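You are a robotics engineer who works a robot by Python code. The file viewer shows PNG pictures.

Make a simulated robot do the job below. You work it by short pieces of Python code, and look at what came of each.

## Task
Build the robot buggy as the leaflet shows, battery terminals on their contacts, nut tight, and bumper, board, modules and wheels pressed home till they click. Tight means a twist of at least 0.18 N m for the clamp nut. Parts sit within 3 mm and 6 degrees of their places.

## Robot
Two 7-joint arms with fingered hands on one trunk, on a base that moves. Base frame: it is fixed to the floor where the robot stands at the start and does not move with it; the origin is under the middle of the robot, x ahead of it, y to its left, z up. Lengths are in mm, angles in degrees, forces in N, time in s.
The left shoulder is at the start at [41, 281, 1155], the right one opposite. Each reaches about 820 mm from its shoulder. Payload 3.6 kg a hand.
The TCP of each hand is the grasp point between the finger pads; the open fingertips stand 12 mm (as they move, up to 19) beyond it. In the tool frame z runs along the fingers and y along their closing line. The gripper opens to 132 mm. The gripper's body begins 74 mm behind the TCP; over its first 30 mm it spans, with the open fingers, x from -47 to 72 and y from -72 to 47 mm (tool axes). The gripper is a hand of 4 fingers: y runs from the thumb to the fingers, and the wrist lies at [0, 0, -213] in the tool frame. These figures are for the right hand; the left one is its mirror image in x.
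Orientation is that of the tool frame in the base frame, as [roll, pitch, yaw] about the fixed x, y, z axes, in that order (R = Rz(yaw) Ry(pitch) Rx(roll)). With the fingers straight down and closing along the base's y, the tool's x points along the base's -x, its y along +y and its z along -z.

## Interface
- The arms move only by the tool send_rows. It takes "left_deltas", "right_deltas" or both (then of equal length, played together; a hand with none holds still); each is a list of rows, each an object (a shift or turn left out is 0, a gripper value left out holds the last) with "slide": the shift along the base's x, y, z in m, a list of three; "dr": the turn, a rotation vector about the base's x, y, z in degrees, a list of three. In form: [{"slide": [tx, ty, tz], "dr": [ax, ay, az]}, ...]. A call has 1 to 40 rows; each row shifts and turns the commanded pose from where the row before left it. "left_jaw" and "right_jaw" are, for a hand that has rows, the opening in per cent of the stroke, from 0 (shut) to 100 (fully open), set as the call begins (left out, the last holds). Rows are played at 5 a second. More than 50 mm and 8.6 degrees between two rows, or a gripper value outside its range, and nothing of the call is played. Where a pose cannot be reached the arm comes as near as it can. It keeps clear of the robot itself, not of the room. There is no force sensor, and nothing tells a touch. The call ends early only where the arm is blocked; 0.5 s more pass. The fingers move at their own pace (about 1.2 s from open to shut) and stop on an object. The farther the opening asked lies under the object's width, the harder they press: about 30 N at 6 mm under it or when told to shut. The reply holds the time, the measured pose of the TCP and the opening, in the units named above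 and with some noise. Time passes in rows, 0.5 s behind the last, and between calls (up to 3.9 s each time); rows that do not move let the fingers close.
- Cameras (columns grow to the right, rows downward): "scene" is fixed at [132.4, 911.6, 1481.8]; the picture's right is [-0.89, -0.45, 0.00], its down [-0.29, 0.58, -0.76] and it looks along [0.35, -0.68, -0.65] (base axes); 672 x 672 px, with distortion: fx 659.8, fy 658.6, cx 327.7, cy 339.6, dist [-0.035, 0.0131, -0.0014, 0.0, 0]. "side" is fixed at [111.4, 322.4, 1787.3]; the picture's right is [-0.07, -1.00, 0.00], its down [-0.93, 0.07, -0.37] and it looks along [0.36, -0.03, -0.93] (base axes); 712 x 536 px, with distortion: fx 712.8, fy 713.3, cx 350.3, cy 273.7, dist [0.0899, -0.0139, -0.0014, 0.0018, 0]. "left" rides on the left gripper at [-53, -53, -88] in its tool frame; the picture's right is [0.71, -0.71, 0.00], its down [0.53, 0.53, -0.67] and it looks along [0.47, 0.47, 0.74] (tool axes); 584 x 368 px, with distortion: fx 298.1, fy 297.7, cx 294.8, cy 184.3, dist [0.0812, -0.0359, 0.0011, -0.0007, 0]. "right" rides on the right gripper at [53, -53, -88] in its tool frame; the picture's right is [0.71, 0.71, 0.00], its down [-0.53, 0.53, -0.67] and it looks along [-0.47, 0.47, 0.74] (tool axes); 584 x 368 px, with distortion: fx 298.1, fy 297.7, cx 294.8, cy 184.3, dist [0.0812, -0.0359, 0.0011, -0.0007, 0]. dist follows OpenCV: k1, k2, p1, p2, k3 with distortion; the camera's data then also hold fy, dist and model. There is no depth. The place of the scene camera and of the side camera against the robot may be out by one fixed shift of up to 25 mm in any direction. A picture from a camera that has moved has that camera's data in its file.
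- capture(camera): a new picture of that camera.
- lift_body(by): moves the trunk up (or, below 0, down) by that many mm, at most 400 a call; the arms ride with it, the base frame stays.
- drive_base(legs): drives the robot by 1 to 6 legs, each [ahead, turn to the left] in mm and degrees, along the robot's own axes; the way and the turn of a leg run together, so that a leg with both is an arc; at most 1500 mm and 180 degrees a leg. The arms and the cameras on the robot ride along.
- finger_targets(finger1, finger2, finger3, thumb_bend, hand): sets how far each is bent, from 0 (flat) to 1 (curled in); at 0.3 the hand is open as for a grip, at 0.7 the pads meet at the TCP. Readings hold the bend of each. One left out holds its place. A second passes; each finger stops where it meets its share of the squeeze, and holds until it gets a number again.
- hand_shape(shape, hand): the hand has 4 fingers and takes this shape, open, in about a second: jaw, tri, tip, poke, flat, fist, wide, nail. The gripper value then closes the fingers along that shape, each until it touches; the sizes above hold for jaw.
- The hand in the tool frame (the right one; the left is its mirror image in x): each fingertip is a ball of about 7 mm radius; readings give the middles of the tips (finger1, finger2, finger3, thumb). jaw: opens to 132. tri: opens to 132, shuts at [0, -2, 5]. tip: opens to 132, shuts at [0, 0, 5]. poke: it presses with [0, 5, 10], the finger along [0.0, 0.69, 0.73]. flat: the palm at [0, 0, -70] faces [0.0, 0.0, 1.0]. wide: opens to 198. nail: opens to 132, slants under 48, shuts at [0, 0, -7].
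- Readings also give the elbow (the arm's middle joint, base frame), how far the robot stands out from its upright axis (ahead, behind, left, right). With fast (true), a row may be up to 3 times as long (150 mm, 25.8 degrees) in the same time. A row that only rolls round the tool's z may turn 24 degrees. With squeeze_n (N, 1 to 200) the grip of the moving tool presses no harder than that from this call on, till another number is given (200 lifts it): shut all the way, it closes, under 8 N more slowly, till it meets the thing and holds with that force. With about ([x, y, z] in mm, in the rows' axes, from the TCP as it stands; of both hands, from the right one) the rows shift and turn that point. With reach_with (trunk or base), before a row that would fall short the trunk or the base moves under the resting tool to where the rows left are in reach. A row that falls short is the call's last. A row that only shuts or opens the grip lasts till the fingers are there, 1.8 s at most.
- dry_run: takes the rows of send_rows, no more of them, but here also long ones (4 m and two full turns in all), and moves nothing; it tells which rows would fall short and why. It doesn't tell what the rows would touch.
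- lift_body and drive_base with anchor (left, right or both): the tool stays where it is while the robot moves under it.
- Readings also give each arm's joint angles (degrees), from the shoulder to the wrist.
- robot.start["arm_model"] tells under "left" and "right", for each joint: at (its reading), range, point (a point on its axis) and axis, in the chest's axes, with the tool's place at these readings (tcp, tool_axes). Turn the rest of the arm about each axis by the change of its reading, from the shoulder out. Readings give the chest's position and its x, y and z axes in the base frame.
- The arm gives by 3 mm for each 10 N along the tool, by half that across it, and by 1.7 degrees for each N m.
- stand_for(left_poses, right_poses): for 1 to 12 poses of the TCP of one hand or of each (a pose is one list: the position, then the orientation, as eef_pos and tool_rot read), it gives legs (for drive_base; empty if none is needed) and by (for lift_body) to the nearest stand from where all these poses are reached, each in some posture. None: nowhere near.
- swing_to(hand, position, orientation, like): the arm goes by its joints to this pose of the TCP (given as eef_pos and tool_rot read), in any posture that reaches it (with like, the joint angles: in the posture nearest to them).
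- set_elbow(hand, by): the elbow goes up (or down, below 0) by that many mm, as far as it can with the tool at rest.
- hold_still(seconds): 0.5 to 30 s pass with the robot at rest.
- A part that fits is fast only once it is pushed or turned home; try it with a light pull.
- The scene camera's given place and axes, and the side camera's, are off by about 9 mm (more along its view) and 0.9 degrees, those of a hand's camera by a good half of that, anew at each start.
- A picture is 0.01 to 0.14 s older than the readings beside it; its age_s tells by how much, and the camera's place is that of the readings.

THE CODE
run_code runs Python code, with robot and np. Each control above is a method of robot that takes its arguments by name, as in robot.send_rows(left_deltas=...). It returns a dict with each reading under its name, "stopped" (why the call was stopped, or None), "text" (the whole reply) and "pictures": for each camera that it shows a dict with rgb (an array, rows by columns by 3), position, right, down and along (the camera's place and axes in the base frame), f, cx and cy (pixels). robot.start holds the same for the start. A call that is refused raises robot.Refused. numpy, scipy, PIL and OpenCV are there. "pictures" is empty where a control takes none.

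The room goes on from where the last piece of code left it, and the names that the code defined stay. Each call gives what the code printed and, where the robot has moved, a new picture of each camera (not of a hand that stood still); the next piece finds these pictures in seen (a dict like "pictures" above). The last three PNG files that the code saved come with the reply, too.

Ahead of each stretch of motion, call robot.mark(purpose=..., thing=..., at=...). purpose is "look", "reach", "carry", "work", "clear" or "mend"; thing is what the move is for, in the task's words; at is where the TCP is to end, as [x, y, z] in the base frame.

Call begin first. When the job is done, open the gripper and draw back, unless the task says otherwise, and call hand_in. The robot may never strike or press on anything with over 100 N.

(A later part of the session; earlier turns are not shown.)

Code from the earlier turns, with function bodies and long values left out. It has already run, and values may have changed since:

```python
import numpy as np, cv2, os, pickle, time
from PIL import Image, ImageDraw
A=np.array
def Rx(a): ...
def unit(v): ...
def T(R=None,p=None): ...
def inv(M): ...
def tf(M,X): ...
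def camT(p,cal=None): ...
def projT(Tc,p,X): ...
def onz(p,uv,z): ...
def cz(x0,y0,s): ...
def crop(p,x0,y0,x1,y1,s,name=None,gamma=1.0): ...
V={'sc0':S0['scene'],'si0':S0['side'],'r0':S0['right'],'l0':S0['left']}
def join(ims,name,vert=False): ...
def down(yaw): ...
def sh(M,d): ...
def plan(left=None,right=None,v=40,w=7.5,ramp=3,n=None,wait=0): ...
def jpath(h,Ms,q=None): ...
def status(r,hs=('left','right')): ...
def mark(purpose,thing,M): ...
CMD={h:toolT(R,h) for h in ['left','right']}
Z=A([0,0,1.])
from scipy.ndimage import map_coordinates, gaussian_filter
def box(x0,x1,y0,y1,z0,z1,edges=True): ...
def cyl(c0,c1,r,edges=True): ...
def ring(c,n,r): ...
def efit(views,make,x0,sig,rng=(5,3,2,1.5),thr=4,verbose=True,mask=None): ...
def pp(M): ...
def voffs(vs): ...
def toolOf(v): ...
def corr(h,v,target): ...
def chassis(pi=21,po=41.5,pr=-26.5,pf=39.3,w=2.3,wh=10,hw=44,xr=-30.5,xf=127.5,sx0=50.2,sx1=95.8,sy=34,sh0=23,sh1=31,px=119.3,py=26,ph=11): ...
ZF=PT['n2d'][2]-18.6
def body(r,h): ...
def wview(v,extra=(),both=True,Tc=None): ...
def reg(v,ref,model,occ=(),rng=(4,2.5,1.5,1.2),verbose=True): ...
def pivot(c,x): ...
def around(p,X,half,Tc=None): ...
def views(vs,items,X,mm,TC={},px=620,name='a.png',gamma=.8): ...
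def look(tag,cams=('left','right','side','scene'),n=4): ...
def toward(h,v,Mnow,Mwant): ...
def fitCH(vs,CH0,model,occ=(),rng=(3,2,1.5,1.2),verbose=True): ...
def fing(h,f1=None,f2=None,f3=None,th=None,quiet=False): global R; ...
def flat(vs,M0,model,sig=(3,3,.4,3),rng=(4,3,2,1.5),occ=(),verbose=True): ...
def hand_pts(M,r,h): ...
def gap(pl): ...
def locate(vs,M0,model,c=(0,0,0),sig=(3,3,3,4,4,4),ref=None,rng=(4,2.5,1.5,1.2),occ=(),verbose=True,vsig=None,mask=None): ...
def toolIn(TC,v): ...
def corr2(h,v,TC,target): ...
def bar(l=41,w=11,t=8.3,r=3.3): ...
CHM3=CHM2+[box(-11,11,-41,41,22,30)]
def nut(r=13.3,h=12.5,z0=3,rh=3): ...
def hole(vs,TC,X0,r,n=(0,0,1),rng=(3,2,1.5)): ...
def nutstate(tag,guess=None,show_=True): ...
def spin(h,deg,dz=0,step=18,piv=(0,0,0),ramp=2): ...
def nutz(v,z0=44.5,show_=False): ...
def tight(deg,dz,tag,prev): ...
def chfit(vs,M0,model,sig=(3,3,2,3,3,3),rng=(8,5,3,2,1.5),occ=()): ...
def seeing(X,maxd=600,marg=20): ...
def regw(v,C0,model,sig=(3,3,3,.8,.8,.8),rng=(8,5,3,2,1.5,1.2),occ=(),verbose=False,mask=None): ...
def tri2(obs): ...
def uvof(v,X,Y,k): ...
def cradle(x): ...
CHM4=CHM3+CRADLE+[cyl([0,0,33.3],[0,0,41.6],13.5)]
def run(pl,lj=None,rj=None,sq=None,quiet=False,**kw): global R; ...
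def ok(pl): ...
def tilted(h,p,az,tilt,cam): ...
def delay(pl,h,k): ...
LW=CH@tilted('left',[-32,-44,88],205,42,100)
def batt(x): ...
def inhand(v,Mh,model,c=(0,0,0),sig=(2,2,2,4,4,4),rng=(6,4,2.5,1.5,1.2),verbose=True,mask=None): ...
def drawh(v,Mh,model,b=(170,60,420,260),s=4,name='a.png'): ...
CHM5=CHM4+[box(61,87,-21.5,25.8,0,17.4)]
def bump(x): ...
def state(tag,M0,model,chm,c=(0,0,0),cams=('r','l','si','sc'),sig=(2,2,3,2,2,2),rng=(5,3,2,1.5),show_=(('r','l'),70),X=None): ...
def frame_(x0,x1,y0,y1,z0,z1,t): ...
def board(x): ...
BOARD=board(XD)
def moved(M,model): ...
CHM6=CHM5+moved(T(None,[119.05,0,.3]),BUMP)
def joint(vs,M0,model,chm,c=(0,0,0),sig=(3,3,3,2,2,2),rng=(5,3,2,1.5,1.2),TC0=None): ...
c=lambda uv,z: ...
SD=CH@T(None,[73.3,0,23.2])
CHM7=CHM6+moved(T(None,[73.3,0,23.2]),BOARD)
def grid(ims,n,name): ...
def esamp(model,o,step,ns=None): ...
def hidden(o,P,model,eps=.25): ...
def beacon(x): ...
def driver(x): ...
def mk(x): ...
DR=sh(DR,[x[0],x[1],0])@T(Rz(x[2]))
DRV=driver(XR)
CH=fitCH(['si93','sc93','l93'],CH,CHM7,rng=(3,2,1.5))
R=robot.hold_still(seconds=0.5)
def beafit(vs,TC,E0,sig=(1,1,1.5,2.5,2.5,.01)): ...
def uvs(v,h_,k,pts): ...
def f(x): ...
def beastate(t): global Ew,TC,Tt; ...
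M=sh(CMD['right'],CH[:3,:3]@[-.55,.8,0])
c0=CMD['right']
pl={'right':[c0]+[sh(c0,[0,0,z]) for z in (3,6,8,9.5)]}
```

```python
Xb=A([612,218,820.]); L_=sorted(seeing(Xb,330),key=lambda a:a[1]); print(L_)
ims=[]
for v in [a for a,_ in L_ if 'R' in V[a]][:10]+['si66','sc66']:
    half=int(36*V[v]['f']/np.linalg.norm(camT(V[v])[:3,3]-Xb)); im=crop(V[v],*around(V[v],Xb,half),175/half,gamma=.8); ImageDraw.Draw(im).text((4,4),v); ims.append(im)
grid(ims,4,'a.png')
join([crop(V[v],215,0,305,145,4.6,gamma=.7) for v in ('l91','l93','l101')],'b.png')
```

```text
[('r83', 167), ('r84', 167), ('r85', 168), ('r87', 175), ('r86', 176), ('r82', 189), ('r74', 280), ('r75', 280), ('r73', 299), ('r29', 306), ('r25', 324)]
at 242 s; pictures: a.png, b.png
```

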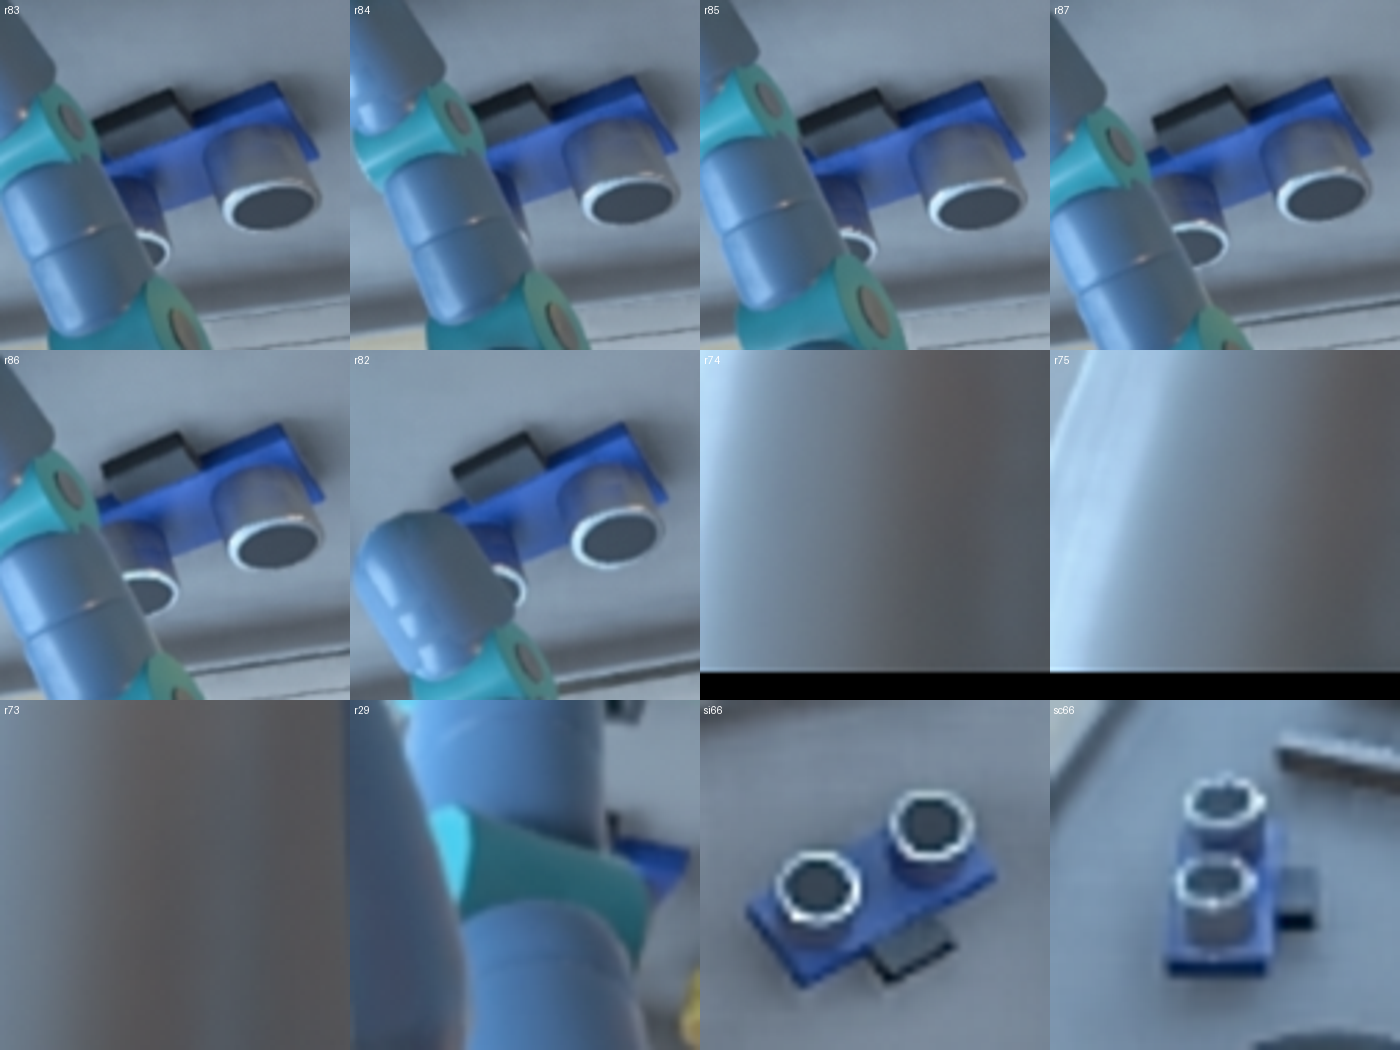

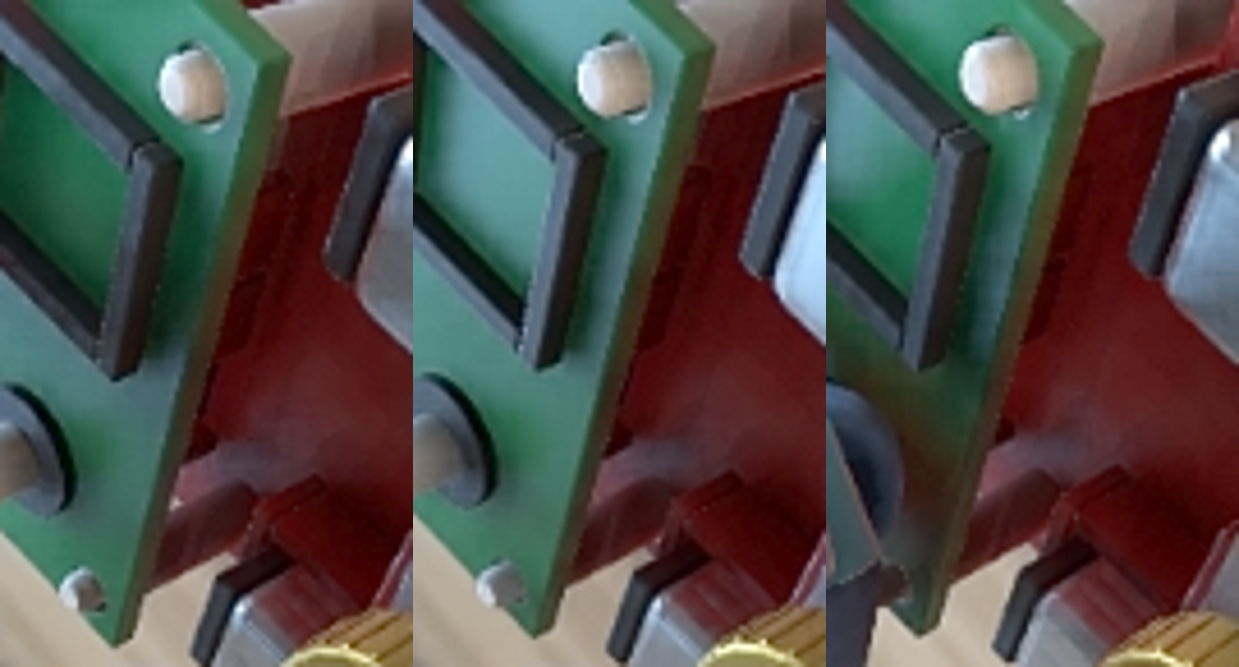

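```python
def sensor(x):
    t,w,h,cy,cr,cl,hx0,hx1,hw,hl=x
    return [box(-t/2,t/2,-w,w,-h,h),cyl([t/2,cy,0],[t/2+cl,cy,0],cr),cyl([t/2,-cy,0],[t/2+cl,-cy,0],cr),box(hx0,hx1,-hw,hw,-h-hl,-h)]
Xb=A([612,218,820.]); p=V['si66']; half=int(36*p['f']/np.linalg.norm(camT(p)[:3,3]-Xb)); b=around(p,Xb,half); u=cz(b[0],b[1],175/half)
c2=onz(p,[u(818-700,886-700),u(932-700,826-700)],ZF+16); print(c2)
Hd=unit(c2[1]-c2[0]); Ud=np.cross(Z,Hd); Ud*=np.sign(Ud[0]); SN=T(np.stack([Z,np.cross(Ud,Z),Ud],1),[*c2.mean(0)[:2],ZF+2.3]); print(Ud)
fx=['si66','si93','sc66','sc93']; hv=['r82','r83','r84','r86','r25']
def mk(x):
    M=T(None,[x[0],x[1],0])@SN@T(Rx(x[2])); M[2,3]=ZF+x[3]/2; m=sensor(x[3:13]); return [(M,m)]*4+[(sh(M,x[13+3*i:16+3*i]),m) for i in range(len(hv))]
x=efit([wview(v) for v in fx+hv],mk,[0,0,0,4.6,22.5,10,13,8,11.5,-2.3,2.3,8,8]+[-.5,.9,.4,-1.4,-1.3,.7,-1.7,.4,-.6,0,0,0,0,0,0],[2,2,4,1,1,1,1,1,1.5,.3,1,1,2]+[.4]*9+[.7]*6,rng=(4,3,2,1.5,1.2))
SN=mk(x)[0][0]; XS=x[3:13].copy(); SENS=sensor(XS); print(SN[:3,3],np.degrees(np.arctan2(SN[1,2],SN[0,2])))
TC={v:sh(camT(V[v]),-x[13+3*i:16+3*i]) for i,v in enumerate(hv)}
views(['r82','r84','si66','sc66'],[(SN,SENS)],tf(SN,[4,0,-3]),34,TC,px=350)
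W1=A([547,287,ZF]); print(sorted(seeing(W1+[0,0,10],260),key=lambda a:a[1])); W2=A([532,14.5,ZF]); print(sorted(seeing(W2+[0,0,10],330),key=lambda a:a[1]))
```

```text
[[608.18 230.82 829.06]
 [619.4  207.34 829.06]]
[ 0.9   0.43 -0.  ]
fit [-0.71  0.11  1.84  4.12 22.68 10.23 13.01  7.71 11.9  -2.15  2.06  7.57  8.33 -0.35  0.82  0.5  -0.84 -0.64  1.76 -0.96  1.04  0.47 -0.99  0.97  0.53  0.33
 -0.04  0.41] | n [(151, 151), (73, 73), (143, 146), (146, 146), (274, 282), (297, 308), (266, 275), (295, 306), (38, 39)] med px [0.36, 0.41, 0.31, 0.3, 0.33, 0.31, 0.24, 0.3, 0.17]
[613.08 219.19 815.12] 27.374608748930235
[('r36', 144), ('r37', 144), ('r38', 155), ('r35', 166), ('r82', 176), ('r74', 216), ('r75', 216), ('r73', 238)]
[('r66', 194), ('r93', 289)]
at 242 s; pictures: a.png
```

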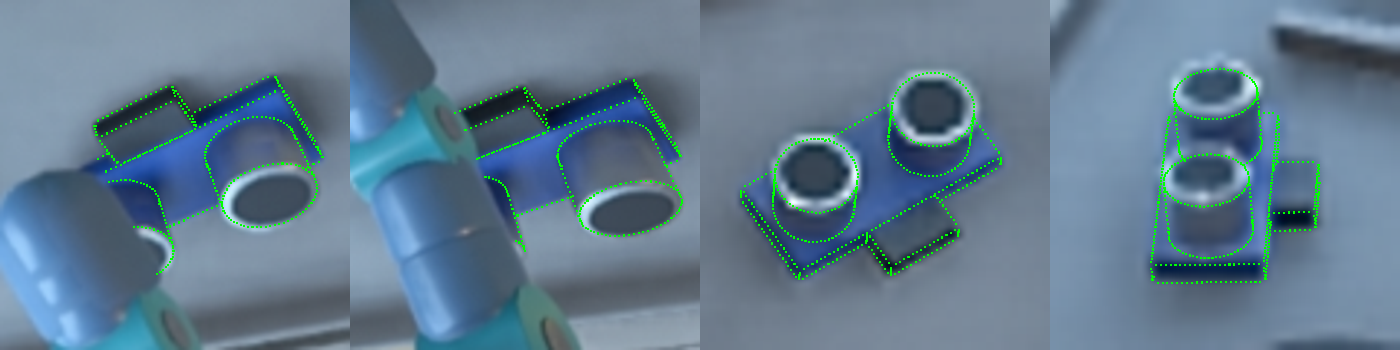

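```python
def wheel(x):
    r,w,rh,rc,hc=x
    return [cyl([0,0,0],[0,0,w],r),ring([0,0,w],[0,0,1],rh),cyl([0,0,w],[0,0,w+hc],rc)]
fx=['si66','si93','sc66','sc93']; hv=['r36','r35','r82','r73','r74']
def mk(x):
    M=T(None,W1+[x[0],x[1],0]); m=wheel(x[2:7]); return [(M,m)]*4+[(sh(M,x[7+3*i:10+3*i]),m) for i in range(len(hv))]
x=efit([wview(v) for v in fx+hv],mk,[0,0,27,20,19,6.5,3]+[0]*6+[-.5,.9,.4,-1.6,.4,1.5,1.2,.7,1.6],[3,3,1,2,2,2,1.5]+[.7]*6+[.3]*9,rng=(5,3,2,1.5,1.2))
WH1=T(None,W1+[x[0],x[1],0]); XW=x[2:7].copy(); WHEEL=wheel(XW)
TC={v:sh(camT(V[v]),-x[7+3*i:10+3*i]) for i,v in enumerate(hv)}
views(['r36','r73','si66','sc66'],[(WH1,WHEEL)],tf(WH1,[0,0,10]),40,TC,px=350)
WH2=flat(['si66','si93','sc66','sc93'],T(None,W2),WHEEL,sig=(3,3,.2,.01)); print(pp(WH1),pp(WH2))
ims=[]
for v,b in (('sc65',(150,470,260,560)),('l66',(320,40,420,160)),('l93',(380,30,480,150))):
    ims.append(crop(V[v],*b,4.3,gamma=.7))
join(ims,'b.png')
```

```text
fit [ 0.89  1.56 27.82 19.54 20.68  6.4   0.   -1.84 -0.09  1.93 -0.81  0.94  0.79 -0.51  0.92  0.15 -1.66  0.25  1.23  0.91  0.59  1.6 ] | n [(221, 223), (178, 182), (208, 212), (208, 212), (140, 166), (104, 159), (152, 197), (254, 257), (214, 222)] med px [0.14, 0.15, 0.19, 0.19, 0.26, 0.25, 0.2, 0.2, 0.2]
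fit [ 1.02 -0.67  0.32 -0.  ] | n [(217, 217), (5, 5), (169, 176), (0, 0)] med px [0.13, 0.11, 0.29, None]
[547.89 288.56 813.06   0.     0.     0.  ] [533.02  13.83 813.39   0.     0.    -0.  ]
at 242 s; pictures: a.png, b.png
```

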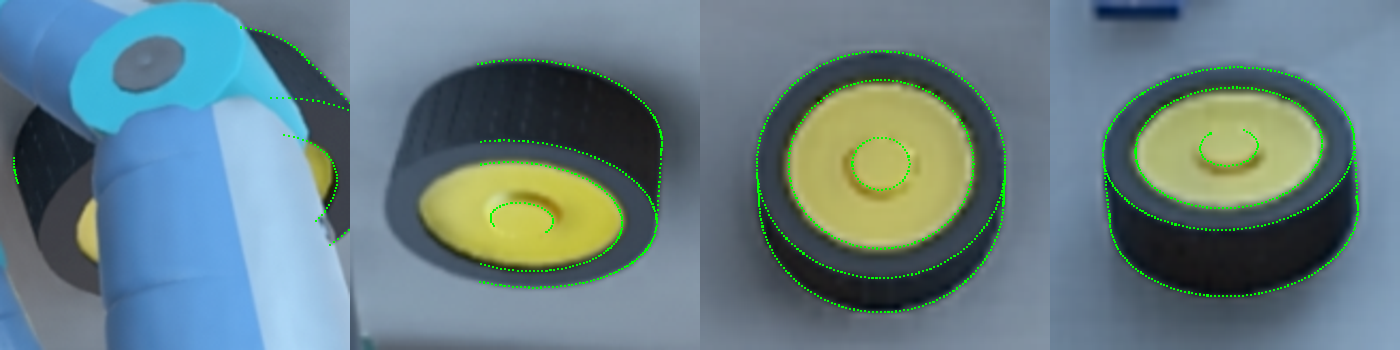

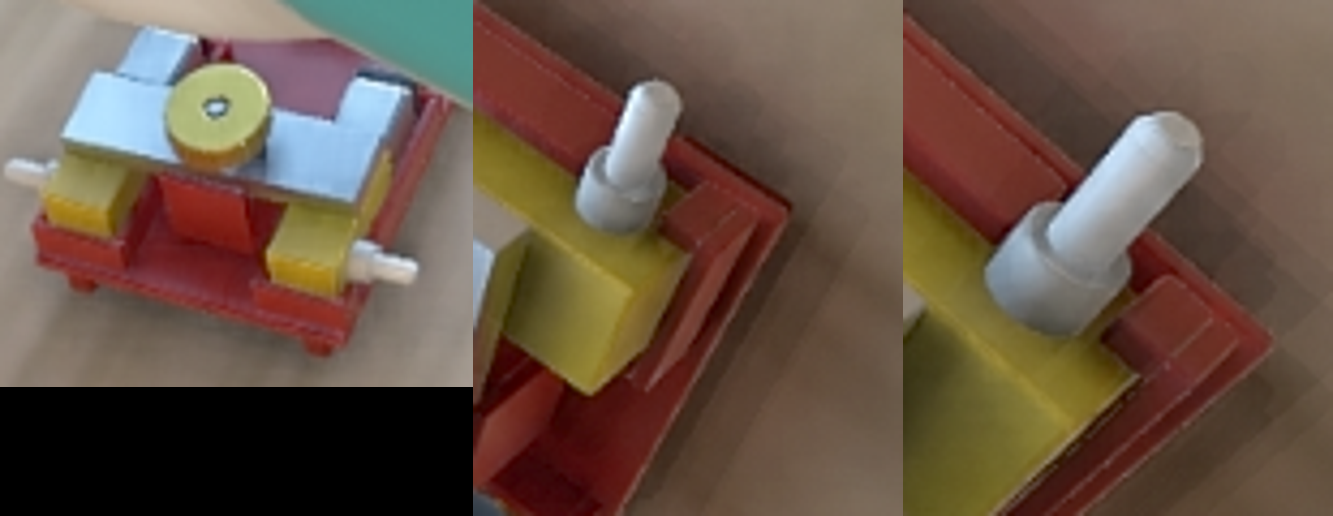

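```python
def ortho_img(v,z,x0,x1,y0,y1,res=1.0,Tc=None):
    p=V[v]; Tc=camT(p) if Tc is None else Tc
    X,Y=np.meshgrid(np.arange(x0,x1,res),np.arange(y0,y1,res),indexing='ij'); P=np.stack([X.ravel(),Y.ravel(),np.full(X.size,z)],1)
    uv=projT(Tc,p,P); g=p['rgb'].astype(float)
    im=np.stack([map_coordinates(g[...,k],[uv[:,1],uv[:,0]],order=1,mode='constant',cval=0) for k in range(3)],1).reshape(*X.shape,3)
    q=(P-Tc[:3,3])@Tc[:3,:3]; im[(q[:,2]<10).reshape(X.shape)]=0
    return im
vs=['l66','l93','r65','r69','r72','r76','r88','r39','r61','r57','l25','l44','l65','si66','sc66']
ims=[]
for v in vs:
    im=Image.fromarray(ortho_img(v,811,330,620,400,750)[::-1,::-1].clip(0,255).astype(np.uint8)); ImageDraw.Draw(im).text((4,4),v); ims.append(im)
grid(ims,4,'a.png')
```

```text
at 242 s; pictures: a.png
```

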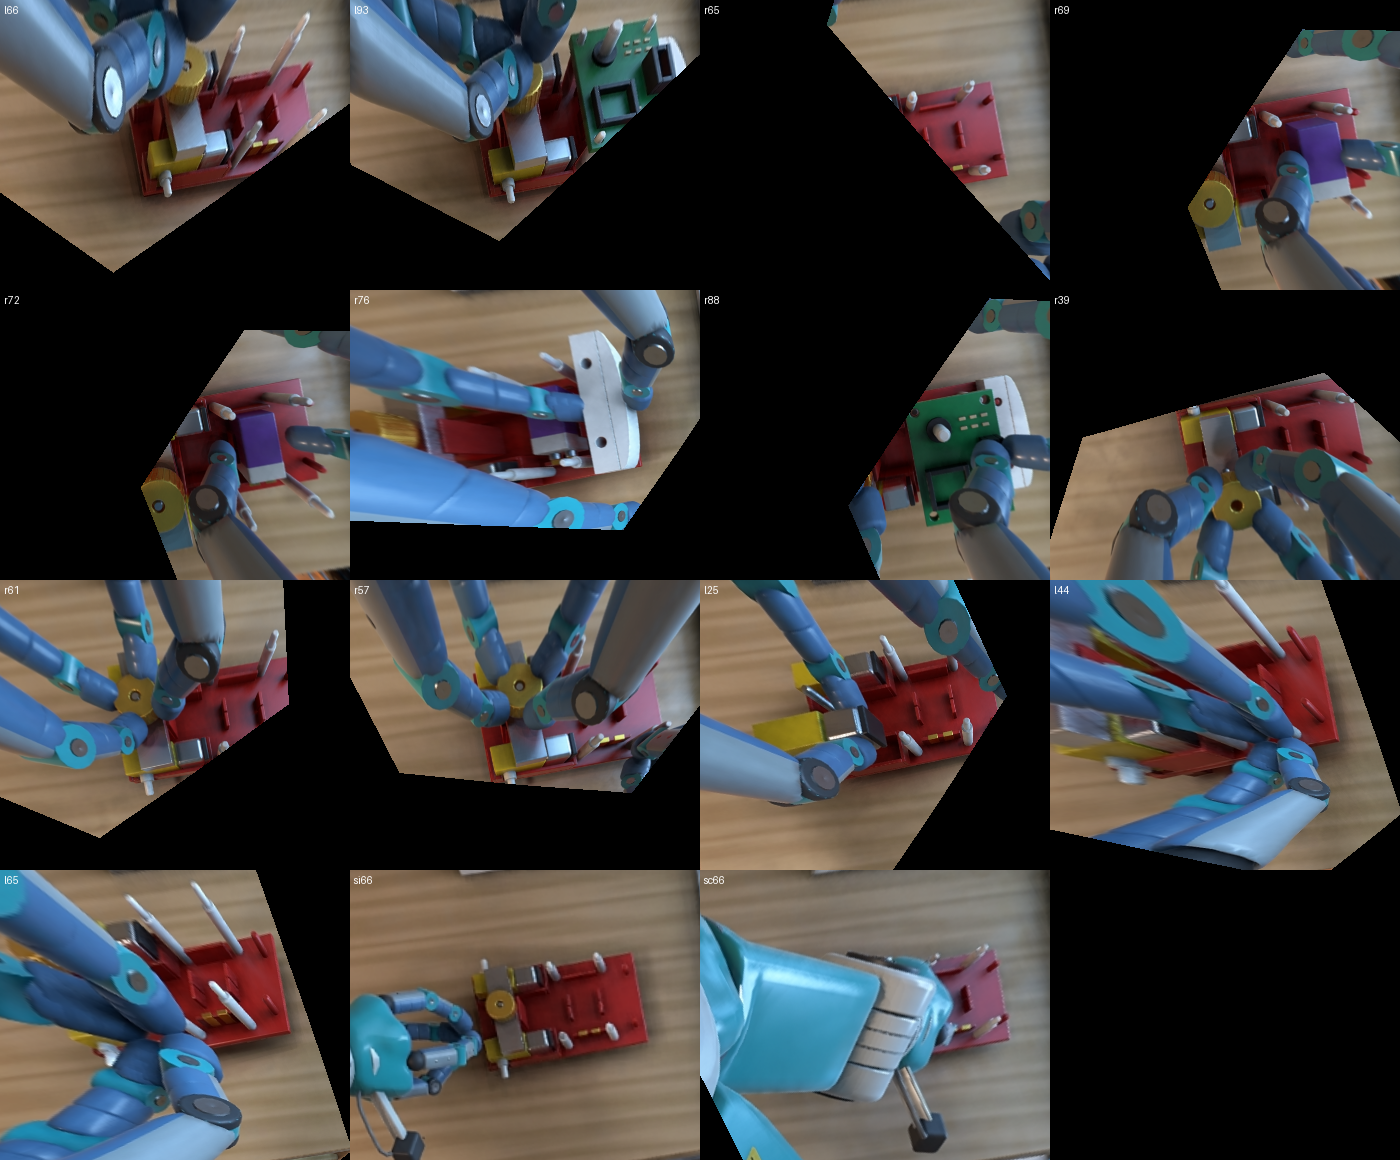

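```python
def woodmask(v,z,box_,Tc,C0,chm):
    x0,x1,y0,y1=box_; im=ortho_img(v,z,x0,x1,y0,y1,1.0,Tc); r,g,b=im[...,0],im[...,1],im[...,2]
    m=(r>60)&(r>g*1.02)&(g>b*1.05)&(r<g*1.5)&(g<b*1.9)
    X,Y=np.meshgrid(np.arange(x0,x1,1.),np.arange(y0,y1,1.),indexing='ij'); P=np.stack([X.ravel(),Y.ravel(),np.full(X.size,z)],1)
    occ=wview(v,Tc=Tc)[2]+[(C0,[box(-34,144,-60,60,-10,45)])]
    for M2,m2 in occ: m&=~hidden(tf(inv(M2),Tc[:3,3]),tf(inv(M2),P),m2,-2).reshape(X.shape)
    from scipy.ndimage import binary_erosion
    return np.log(im.sum(2)+10),binary_erosion(m,iterations=4)
def hp(L,m):
    f=lambda s:gaussian_filter(L*m,s)/(gaussian_filter(m*1.,s)+1e-6)
    return f((1,5))-f((7,5))
def sweep(a,b,TCa,TCb,box_=(320,610,400,740),zs=np.arange(804,816.1,1.0)):
    ms=[woodmask(v,810,box_,T_,CH,None)[1] for v,T_ in((a,TCa),(b,TCb))]; m=ms[0]&ms[1]
    if m.sum()<800: return None
    out=[]
    for z in zs:
        u=[hp(np.log(ortho_img(v,z,*box_,1.0,T_).sum(2)+10),m)[m] for v,T_ in((a,TCa),(b,TCb))]
        out.append(np.corrcoef(u[0],u[1])[0,1])
    out=A(out); k=out.argmax().clip(1,len(zs)-2); zz=zs[k]+.5*(out[k-1]-out[k+1])/(out[k-1]-2*out[k]+out[k+1])
    print(a,b,'n',m.sum(),'z',round(zz,2),'plate above',round(CH[2,3]-zz,2),'ncc',out.round(2)); return zz
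for t,chm in ((39,CHM3),(44,CHM3),(48,CHM3),(51,CHM3),(60,CHM3),(46,CHM3),(49,CHM3),(65,CHM4),(69,CHM4),(72,CHM5),(88,CHM6),(91,CHM7),(96,CHM7)):
    a,b='r%d'%t,'l%d'%t
    C0=fitCH([a,b],CH,chm,rng=(8,5,3,2),verbose=False)
    Ta,Tb=[regw(v,C0,chm,sig=(1,1,1,.1,.1,.1)) for v in(a,b)]
    sweep(a,b,Ta,Tb)
```

```text
r39 l39 n 821 z 809.81 plate above 15.68 ncc [0.51 0.61 0.68 0.72 0.76 0.79 0.8  0.78 0.73 0.66 0.58 0.52 0.4 ]
r44 l44 n 875 z 811.09 plate above 14.4 ncc [0.28 0.44 0.58 0.68 0.75 0.8  0.85 0.88 0.86 0.81 0.72 0.59 0.43]
r48 l48 n 924 z 811.49 plate above 14.0 ncc [0.07 0.25 0.41 0.56 0.69 0.8  0.88 0.93 0.93 0.88 0.8  0.67 0.44]
r51 l51 n 933 z 811.57 plate above 13.92 ncc [0.03 0.22 0.4  0.56 0.69 0.8  0.88 0.93 0.93 0.88 0.79 0.66 0.38]
r60 l60 n 917 z 811.5 plate above 13.99 ncc [0.14 0.31 0.47 0.61 0.73 0.83 0.89 0.93 0.93 0.89 0.84 0.76 0.64]
at 242 s; pictures: none, as the robot has not moved
```

```python
import inspect
look(102)
join([crop(V['sc102'],0,0,672,672,1.3),crop(V['si102'],0,0,712,536,1.6)],'a.png')
join([crop(V['l102'],0,0,584,368,1.6),crop(V['r102'],0,0,584,368,1.6)],'b.png')
status(R)
print(pp(CMD['right']),pp(CMD['left']))
print(DRV); print(SENS); print(WHEEL); print(CHM7)
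print(pp(DR),pp(SN),pp(WH1),pp(WH2),pp(CH))
print([k for k in V][-60:])
print(R['text'])
```

```text
5.73,  38.  ,   0.3 ])), ('seg', array([135.73,  38.  ,   0.3 ]), array([133.59,  43.  ,   0.3 ])), ('seg', array([110.86, -46.12,  12.38]), array([110.86,  46.12,  12.38])), ('seg', array([110.86,  46.12,  12.38]), array([128.55,  46.12,  12.38])), ('seg', array([110.86, -46.12,  12.38]), array([128.55, -46.12,  12.38])), ('seg', array([133.59, -43.  ,  12.38]), array([135.73, -38.  ,  12.38])), ('seg', array([135.73, -38.  ,  12.38]), array([137.63, -30.  ,  12.38])), ('seg', array([137.63, -30.  ,  12.38]), array([139.04, -20.  ,  12.38])), ('seg', array([139.04, -20.  ,  12.38]), array([139.76, -10.  ,  12.38])), ('seg', array([139.76, -10.  ,  12.38]), array([140.02,   0.  ,  12.38])), ('seg', array([140.02,   0.  ,  12.38]), array([139.76,  10.  ,  12.38])), ('seg', array([139.76,  10.  ,  12.38]), array([139.04,  20.  ,  12.38])), ('seg', array([139.04,  20.  ,  12.38]), array([137.63,  30.  ,  12.38])), ('seg', array([137.63,  30.  ,  12.38]), array([135.73,  38.  ,  12.38])), ('seg', array([135.73,  38.  ,  12.38]), array([133.59,  43.  ,  12.38])), ('seg', array([110.86,  46.12,   0.3 ]), array([110.86,  46.12,  12.38])), ('seg', array([110.86, -46.12,   0.3 ]), array([110.86, -46.12,  12.38])), ('box', array([127.55, -43.3 ,   0.3 ]), array([133.59, -37.7 ,  12.38]), False), ('box', array([127.55, -38.3 ,   0.3 ]), array([135.73, -29.7 ,  12.38]), False), ('box', array([127.55, -30.3 ,   0.3 ]), array([137.63, -19.7 ,  12.38]), False), ('box', array([127.55, -20.3 ,   0.3 ]), array([139.04,  -9.7 ,  12.38]), False), ('box', array([127.55, -10.3 ,   0.3 ]), array([139.76,   0.3 ,  12.38]), False), ('box', array([127.55,  -0.3 ,   0.3 ]), array([139.76,  10.3 ,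  12.38]), False), ('box', array([127.55,   9.7 ,   0.3 ]), array([139.04,  20.3 ,  12.38]), False), ('box', array([127.55,  19.7 ,   0.3 ]), array([137.63,  30.3 ,  12.38]), False), ('box', array([127.55,  29.7 ,   0.3 ]), array([135.73,  38.3 ,  12.38]), False), ('box', array([127.55,  37.7 ,   0.3 ]), array([133.59,  43.3 ,  12.38]), False), ('box', array([ 44.31, -39.93,  23.2 ]), array([102.29,  39.93,  26.78]), True), ('ring', array([96.3 , 34.  , 26.78]), array([0., 0., 1.]), 2.849545173771445), ('ring', array([ 96.3 , -34.  ,  26.78]), array([0., 0., 1.]), 2.849545173771445), ('ring', array([50.3 , 34.  , 26.78]), array([0., 0., 1.]), 2.849545173771445), ('ring', array([ 50.3 , -34.  ,  26.78]), array([0., 0., 1.]), 2.849545173771445), ('box', array([ 49.96, -27.22,  26.78]), array([52.63, -2.55, 30.45]), False), ('box', array([ 74.09, -27.22,  26.78]), array([76.76, -2.55, 30.45]), False), ('box', array([ 49.96, -27.22,  26.78]), array([ 76.76, -24.55,  30.45]), False), ('box', array([49.96, -5.22, 26.78]), array([76.76, -2.55, 30.45]), False), ('seg', array([ 49.96, -27.22,  26.78]), array([ 76.76, -27.22,  26.78])), ('seg', array([ 76.76, -27.22,  26.78]), array([76.76, -2.55, 26.78])), ('seg', array([76.76, -2.55, 26.78]), array([49.96, -2.55, 26.78])), ('seg', array([49.96, -2.55, 26.78]), array([ 49.96, -27.22,  26.78])), ('seg', array([ 49.96, -27.22,  30.45]), array([ 76.76, -27.22,  30.45])), ('seg', array([ 76.76, -27.22,  30.45]), array([76.76, -2.55, 30.45])), ('seg', array([76.76, -2.55, 30.45]), array([49.96, -2.55, 30.45])), ('seg', array([49.96, -2.55, 30.45]), array([ 49.96, -27.22,  30.45])), ('seg', array([ 52.63, -24.55,  26.78]), array([ 74.09, -24.55,  26.78])), ('seg', array([ 74.09, -24.55,  26.78]), array([74.09, -5.22, 26.78])), ('seg',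 array([74.09, -5.22, 26.78]), array([52.63, -5.22, 26.78])), ('seg', array([52.63, -5.22, 26.78]), array([ 52.63, -24.55,  26.78])), ('seg', array([ 52.63, -24.55,  30.45]), array([ 74.09, -24.55,  30.45])), ('seg', array([ 74.09, -24.55,  30.45]), array([74.09, -5.22, 30.45])), ('seg', array([74.09, -5.22, 30.45]), array([52.63, -5.22, 30.45])), ('seg', array([52.63, -5.22, 30.45]), array([ 52.63, -24.55,  30.45])), ('seg', array([ 49.96, -27.22,  26.78]), array([ 49.96, -27.22,  30.45])), ('seg', array([49.96, -2.55, 26.78]), array([49.96, -2.55, 30.45])), ('seg', array([ 76.76, -27.22,  26.78]), array([ 76.76, -27.22,  30.45])), ('seg', array([76.76, -2.55, 26.78]), array([76.76, -2.55, 30.45])), ('box', array([ 87.62, -11.4 ,  26.78]), array([90.62, 11.4 , 33.48]), False), ('box', array([ 96.46, -11.4 ,  26.78]), array([99.45, 11.4 , 33.48]), False), ('box', array([ 87.62, -11.4 ,  26.78]), array([99.45, -8.4 , 33.48]), False), ('box', array([87.62,  8.4 , 26.78]), array([99.45, 11.4 , 33.48]), False), ('seg', array([ 87.62, -11.4 ,  26.78]), array([ 99.45, -11.4 ,  26.78])), ('seg', array([ 99.45, -11.4 ,  26.78]), array([99.45, 11.4 , 26.78])), ('seg', array([99.45, 11.4 , 26.78]), array([87.62, 11.4 , 26.78])), ('seg', array([87.62, 11.4 , 26.78]), array([ 87.62, -11.4 ,  26.78])), ('seg', array([ 87.62, -11.4 ,  33.48]), array([ 99.45, -11.4 ,  33.48])), ('seg', array([ 99.45, -11.4 ,  33.48]), array([99.45, 11.4 , 33.48])), ('seg', array([99.45, 11.4 , 33.48]), array([87.62, 11.4 , 33.48])), ('seg', array([87.62, 11.4 , 33.48]), array([ 87.62, -11.4 ,  33.48])), ('seg', array([90.62, -8.4 , 26.78]), array([96.46, -8.4 , 26.78])), ('seg', array([96.46, -8.4 , 26.78]), array([96.46,  8.4 , 26.78])), ('seg', array([96.46,  8.4 , 26.78]), array([90.62,  8.4 , 26.78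])), ('seg', array([90.62,  8.4 , 26.78]), array([90.62, -8.4 , 26.78])), ('seg', array([90.62, -8.4 , 33.48]), array([96.46, -8.4 , 33.48])), ('seg', array([96.46, -8.4 , 33.48]), array([96.46,  8.4 , 33.48])), ('seg', array([96.46,  8.4 , 33.48]), array([90.62,  8.4 , 33.48])), ('seg', array([90.62,  8.4 , 33.48]), array([90.62, -8.4 , 33.48])), ('seg', array([ 87.62, -11.4 ,  26.78]), array([ 87.62, -11.4 ,  33.48])), ('seg', array([87.62, 11.4 , 26.78]), array([87.62, 11.4 , 33.48])), ('seg', array([ 99.45, -11.4 ,  26.78]), array([ 99.45, -11.4 ,  33.48])), ('seg', array([99.45, 11.4 , 26.78]), array([99.45, 11.4 , 33.48])), ('cyl', array([63.39, 21.21, 26.78]), array([63.39, 21.21, 37.91]), 4.032458805008564, True), ('cyl', array([63.39, 21.21, 26.78]), array([63.39, 21.21, 27.01]), 7.8949668277618015, True)]
code175:7: UserWarning: Gimbal lock detected. Setting third angle to zero since it is not possible to uniquely determine all angles.
  print(pp(DR),pp(SN),pp(WH1),pp(WH2),pp(CH))
[661.68   1.14 813.06   0.     0.    37.71] [ 613.08  219.19  815.12 -152.63  -90.      0.  ] [547.89 288.56 813.06   0.     0.     0.  ] [533.02  13.83 813.39   0.     0.    -0.  ] [464.03 585.13 825.49   0.     0.   -79.27]
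['r84', 'r85', 'r86', 'si86', 'sc86', 'r87', 'l88', 'r88', 'si88', 'sc88', 'l89', 'r89', 'si89', 'sc89', 'l90', 'r90', 'si90', 'sc90', 'l91', 'r91', 'si91', 'sc91', 'l92', 'r92', 'si92', 'sc92', 'l93', 'r93', 'si93', 'sc93', 'r94', 'r95', 'l96', 'r96', 'si96', 'sc96', 'l97', 'r97', 'si97', 'sc97', 'l98', 'r98', 'si98', 'sc98', 'l99', 'r99', 'si99', 'sc99', 'l100', 'r100', 'si100', 'sc100', 'l101', 'r101', 'si101', 'sc101', 'l102', 'r102', 'si102', 'sc102']
clock: 242.4
left_eef_pos: [462.2, 593.4, 880.4]
left_tool_rot: [147.5, 28.4, 72.3]
left_opening: 5.3
left_shape: jaw
left_bend: [0.7, 0.7, 0.71, 0.68]
left_fingertips: [[-6.5, 0.2, 3.4], [0.0, 6.5, 3.6], [6.0, 0.2, 3.6], [0.2, -7.0, 3.6]]
left_joint angles: [94.5, 57.8, -115.8, 116.1, -135.2, 12.4, -85.4]
left_elbow: [263.7, 898.7, 1224.8]
right_eef_pos: [495.3, 529.5, 872.5]
right_tool_rot: [-179.8, 0.3, 145.6]
right_opening: 11.6
right_shape: jaw
right_bend: [0.68, 0.68, 0.69, 0.66]
right_fingertips: [[11.0, 0.1, 3.7], [0.7, 10.2, 5.1], [-10.9, 0.1, 3.5], [0.5, -11.5, 4.8]]
right_joint angles: [89.8, 8.8, -83.1, 61.0, 90.8, -79.6, 21.8]
right_elbow: [403.7, 260.4, 1140.3]
right joints allow a turn about the tool's z of: [150.0, -190.0]
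trunk travel left (down, up): [-426.0, 250.0]
robot x, y, heading: [27.8, 408.7, 8.2]
stands out: [526.0, 261.0, 525.0, 350.0]
chest position: [33.2, 412.7, 1149.3]
chest axes: [[0.9893, 0.1433, -0.0291], [-0.1434, 0.9897, -0.0001], [0.0288, 0.0042, 0.9996]]
at 242 s; pictures: b.png
```

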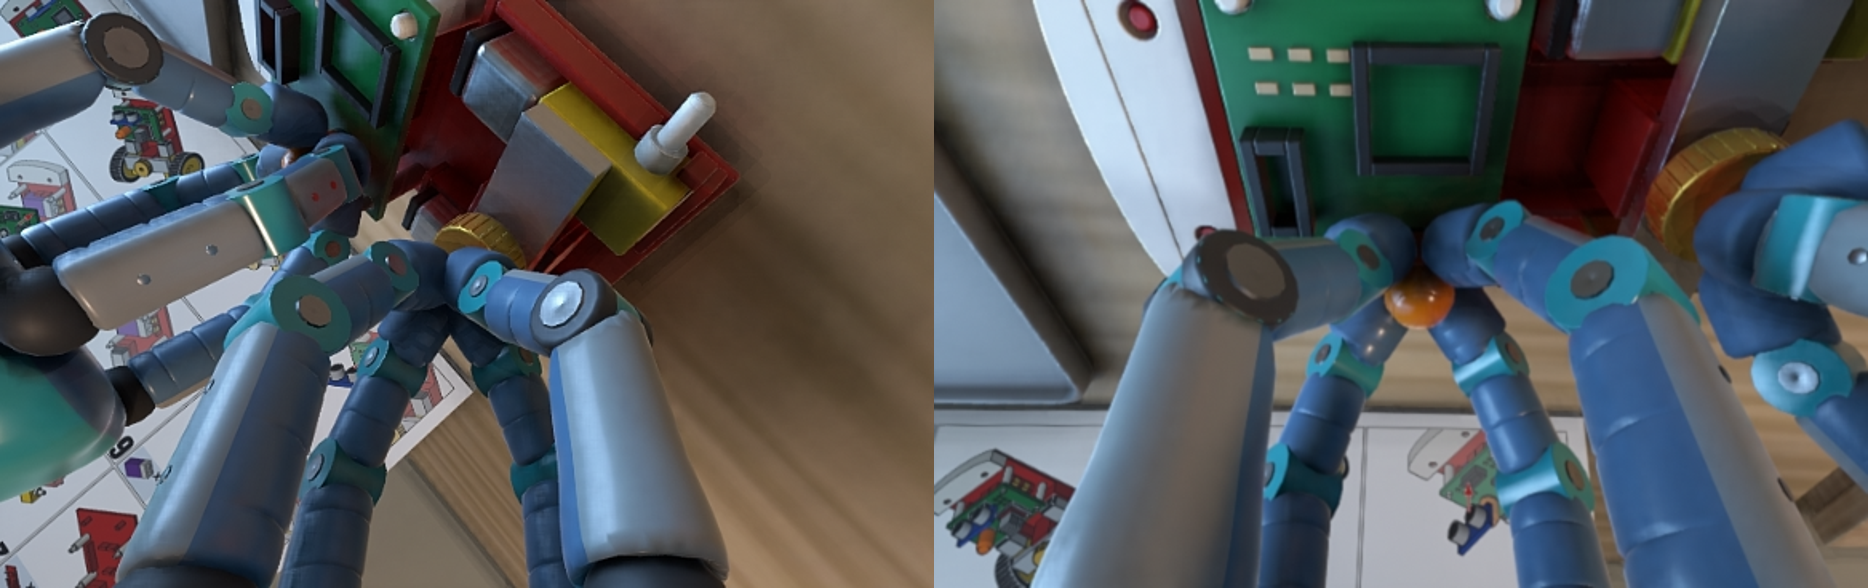

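```python
join([crop(V['sc102'],0,0,672,672,1.3),crop(V['si102'],0,0,712,536,1.6)],'c.png')
print(pp(CMD['right']),pp(CMD['left']))
for m in DRV+SENS+WHEEL:
    if m[0]!='seg': print(m)
print([ (v,V[v]['rgb'].shape) for v in seeing(DR[:3,3])] if False else seeing(DR[:3,3]))
```

```text
[494.7  525.85 874.69 180.     0.   145.7 ] [462.53 589.97 877.87 147.52  28.24  72.33]
('box', array([-9.83, -8.25,  0.  ]), array([9.83, 8.25, 6.93]), True)
('box', array([-9.16, -8.11,  6.93]), array([ 9.16,  8.11, 20.19]), True)
('box', array([ -2.06, -22.68, -10.23]), array([ 2.06, 22.68, 10.23]), True)
('cyl', array([ 2.06, 13.01,  0.  ]), array([13.96, 13.01,  0.  ]), 7.710188683298738, True)
('cyl', array([  2.06, -13.01,   0.  ]), array([ 13.96, -13.01,   0.  ]), 7.710188683298738, True)
('box', array([ -2.15,  -7.57, -18.56]), array([  2.06,   7.57, -10.23]), True)
('cyl', array([0., 0., 0.]), array([ 0.  ,  0.  , 19.54]), 27.81990314511167, True)
('ring', array([ 0.  ,  0.  , 19.54]), array([0., 0., 1.]), 20.681034856249777)
('cyl', array([ 0.  ,  0.  , 19.54]), array([ 0.  ,  0.  , 19.54]), 6.402685875576174, True)
[('r0', 500), ('r1', 500), ('r66', 206), ('r67', 170), ('r68', 170), ('r82', 293), ('r83', 278), ('r84', 280), ('r85', 278), ('r86', 285), ('r87', 284), ('r93', 360)]
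at 242 s; pictures: none, as the robot has not moved
```

View /workdir/c.png

```text
The path /workdir/c.png does not exist. Please provide a valid path.
```

```python
import os
print(os.getcwd())
views(['r66','r67','r68'],[(DR,DRV)],DR[:3,3],60,name='d.png')
```

```text
/workdir/runs/start0
at 242 s; pictures: d.png
```

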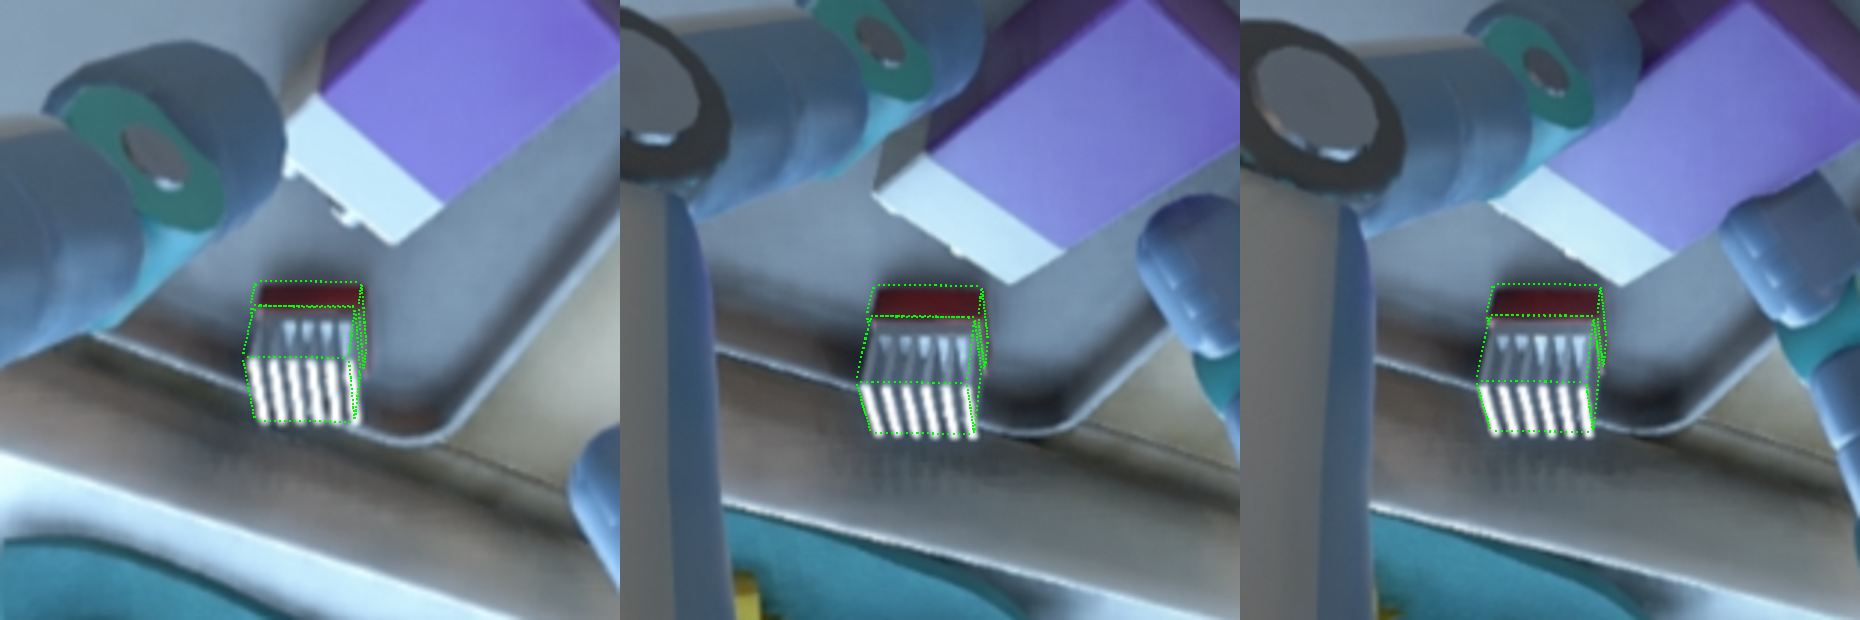

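View /workdir/runs/start0/c.png

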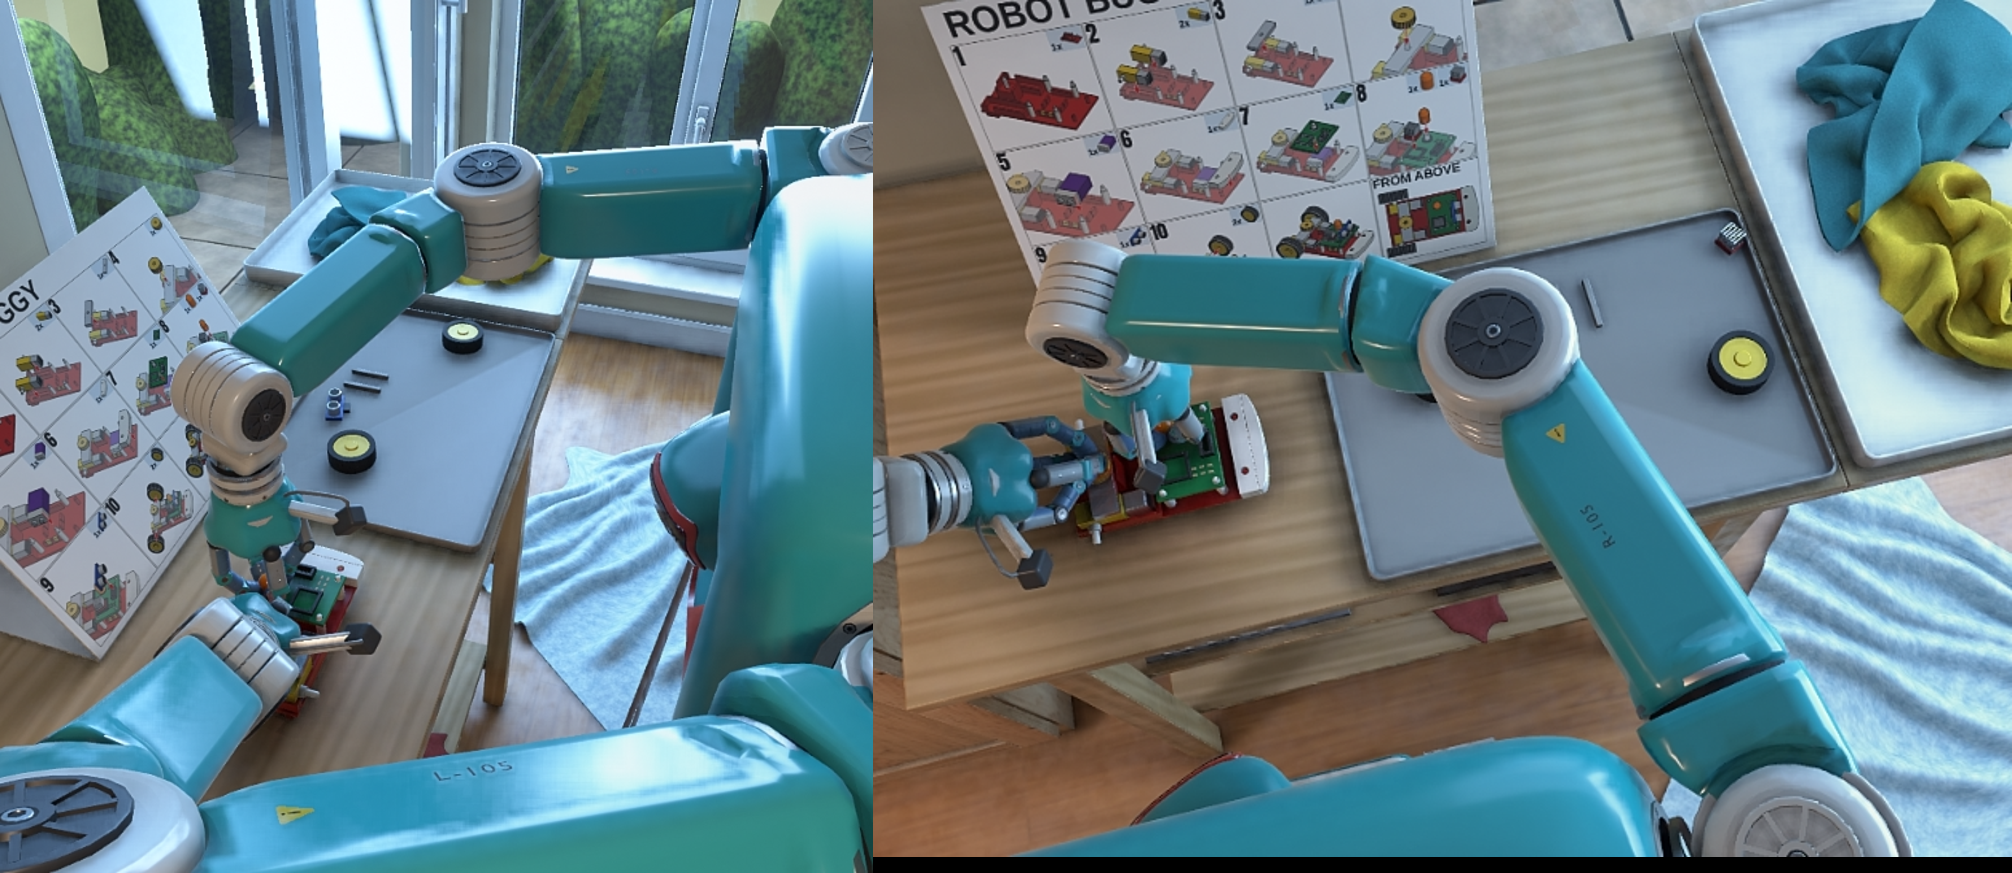

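```python
print(pp(LW), pp(inv(CH)@CMD['left']))
r0=sh(CMD['right'],[0,0,-3.5])
PD=T(down(-52.3),[DR[0,3],DR[1,3],ZF+18.5+5])
# pre-grasp, a bit before and above
PD0=sh(PD,[0,0,38])
keep=dict(CMD)
CMD['right']=r0
way=[sh(r0,[0,0,55]),T(down(-42),[570,300,950]),T(down(-52.3),[650,30,915]),PD0]
plr=plan(right=way)
pll=plan(left=[sh(CMD['left'],[-2,4,14]),LW],v=22,w=4)
CMD['right']=keep['right']
N=len(plr['right']); print(N,len(pll['left']))
pl={'right':[r0]*2+plr['right'],'left':pll['left']+[pll['left'][-1]]*(N+2-len(pll['left']))}
print(ok(pl)); print(gap(pl))
print(jpath('right',pl['right'])[::4].round(0))
```

```text
[414.64 606.79 913.49 143.59  22.57  63.2 ] [ -5.03  -0.57  52.38 147.52  28.24 151.6 ]
20 7
DRY: ['every row is in reach']
None
hand gap [ 11.  13.  16.  27.  40.  58.  97. 135. 173. 210. 247. 284. 320. 357. 394. 429. 464. 499. 534. 557. 569. 574.]
lowest L [861. 865. 875. 883. 890. 894. 896. 896. 896. 896. 896. 896. 896. 896. 896. 896. 896. 896. 896. 896. 896. 896.]
lowest R [851. 851. 851. 860. 882. 907. 911. 915. 919. 923. 927. 929. 925. 921. 916. 911. 906. 902. 897. 879. 862. 855.]
None
[[ 89.   9. -83.  61.  91. -79.  21.   0.]
 [ 92.  11. -81.  63.  92. -82.  22.   0.]
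 [ 90.  32. -80.  80.  94. -84.  22.   0.]
 [ 85.  51. -79.  84.  95. -83.  12.   0.]
 [ 79.  63. -79.  74.  96. -81.  -6.   0.]
 [ 73.  60. -79.  50.  98. -78. -26.   0.]]
at 242 s; pictures: scene, side
```

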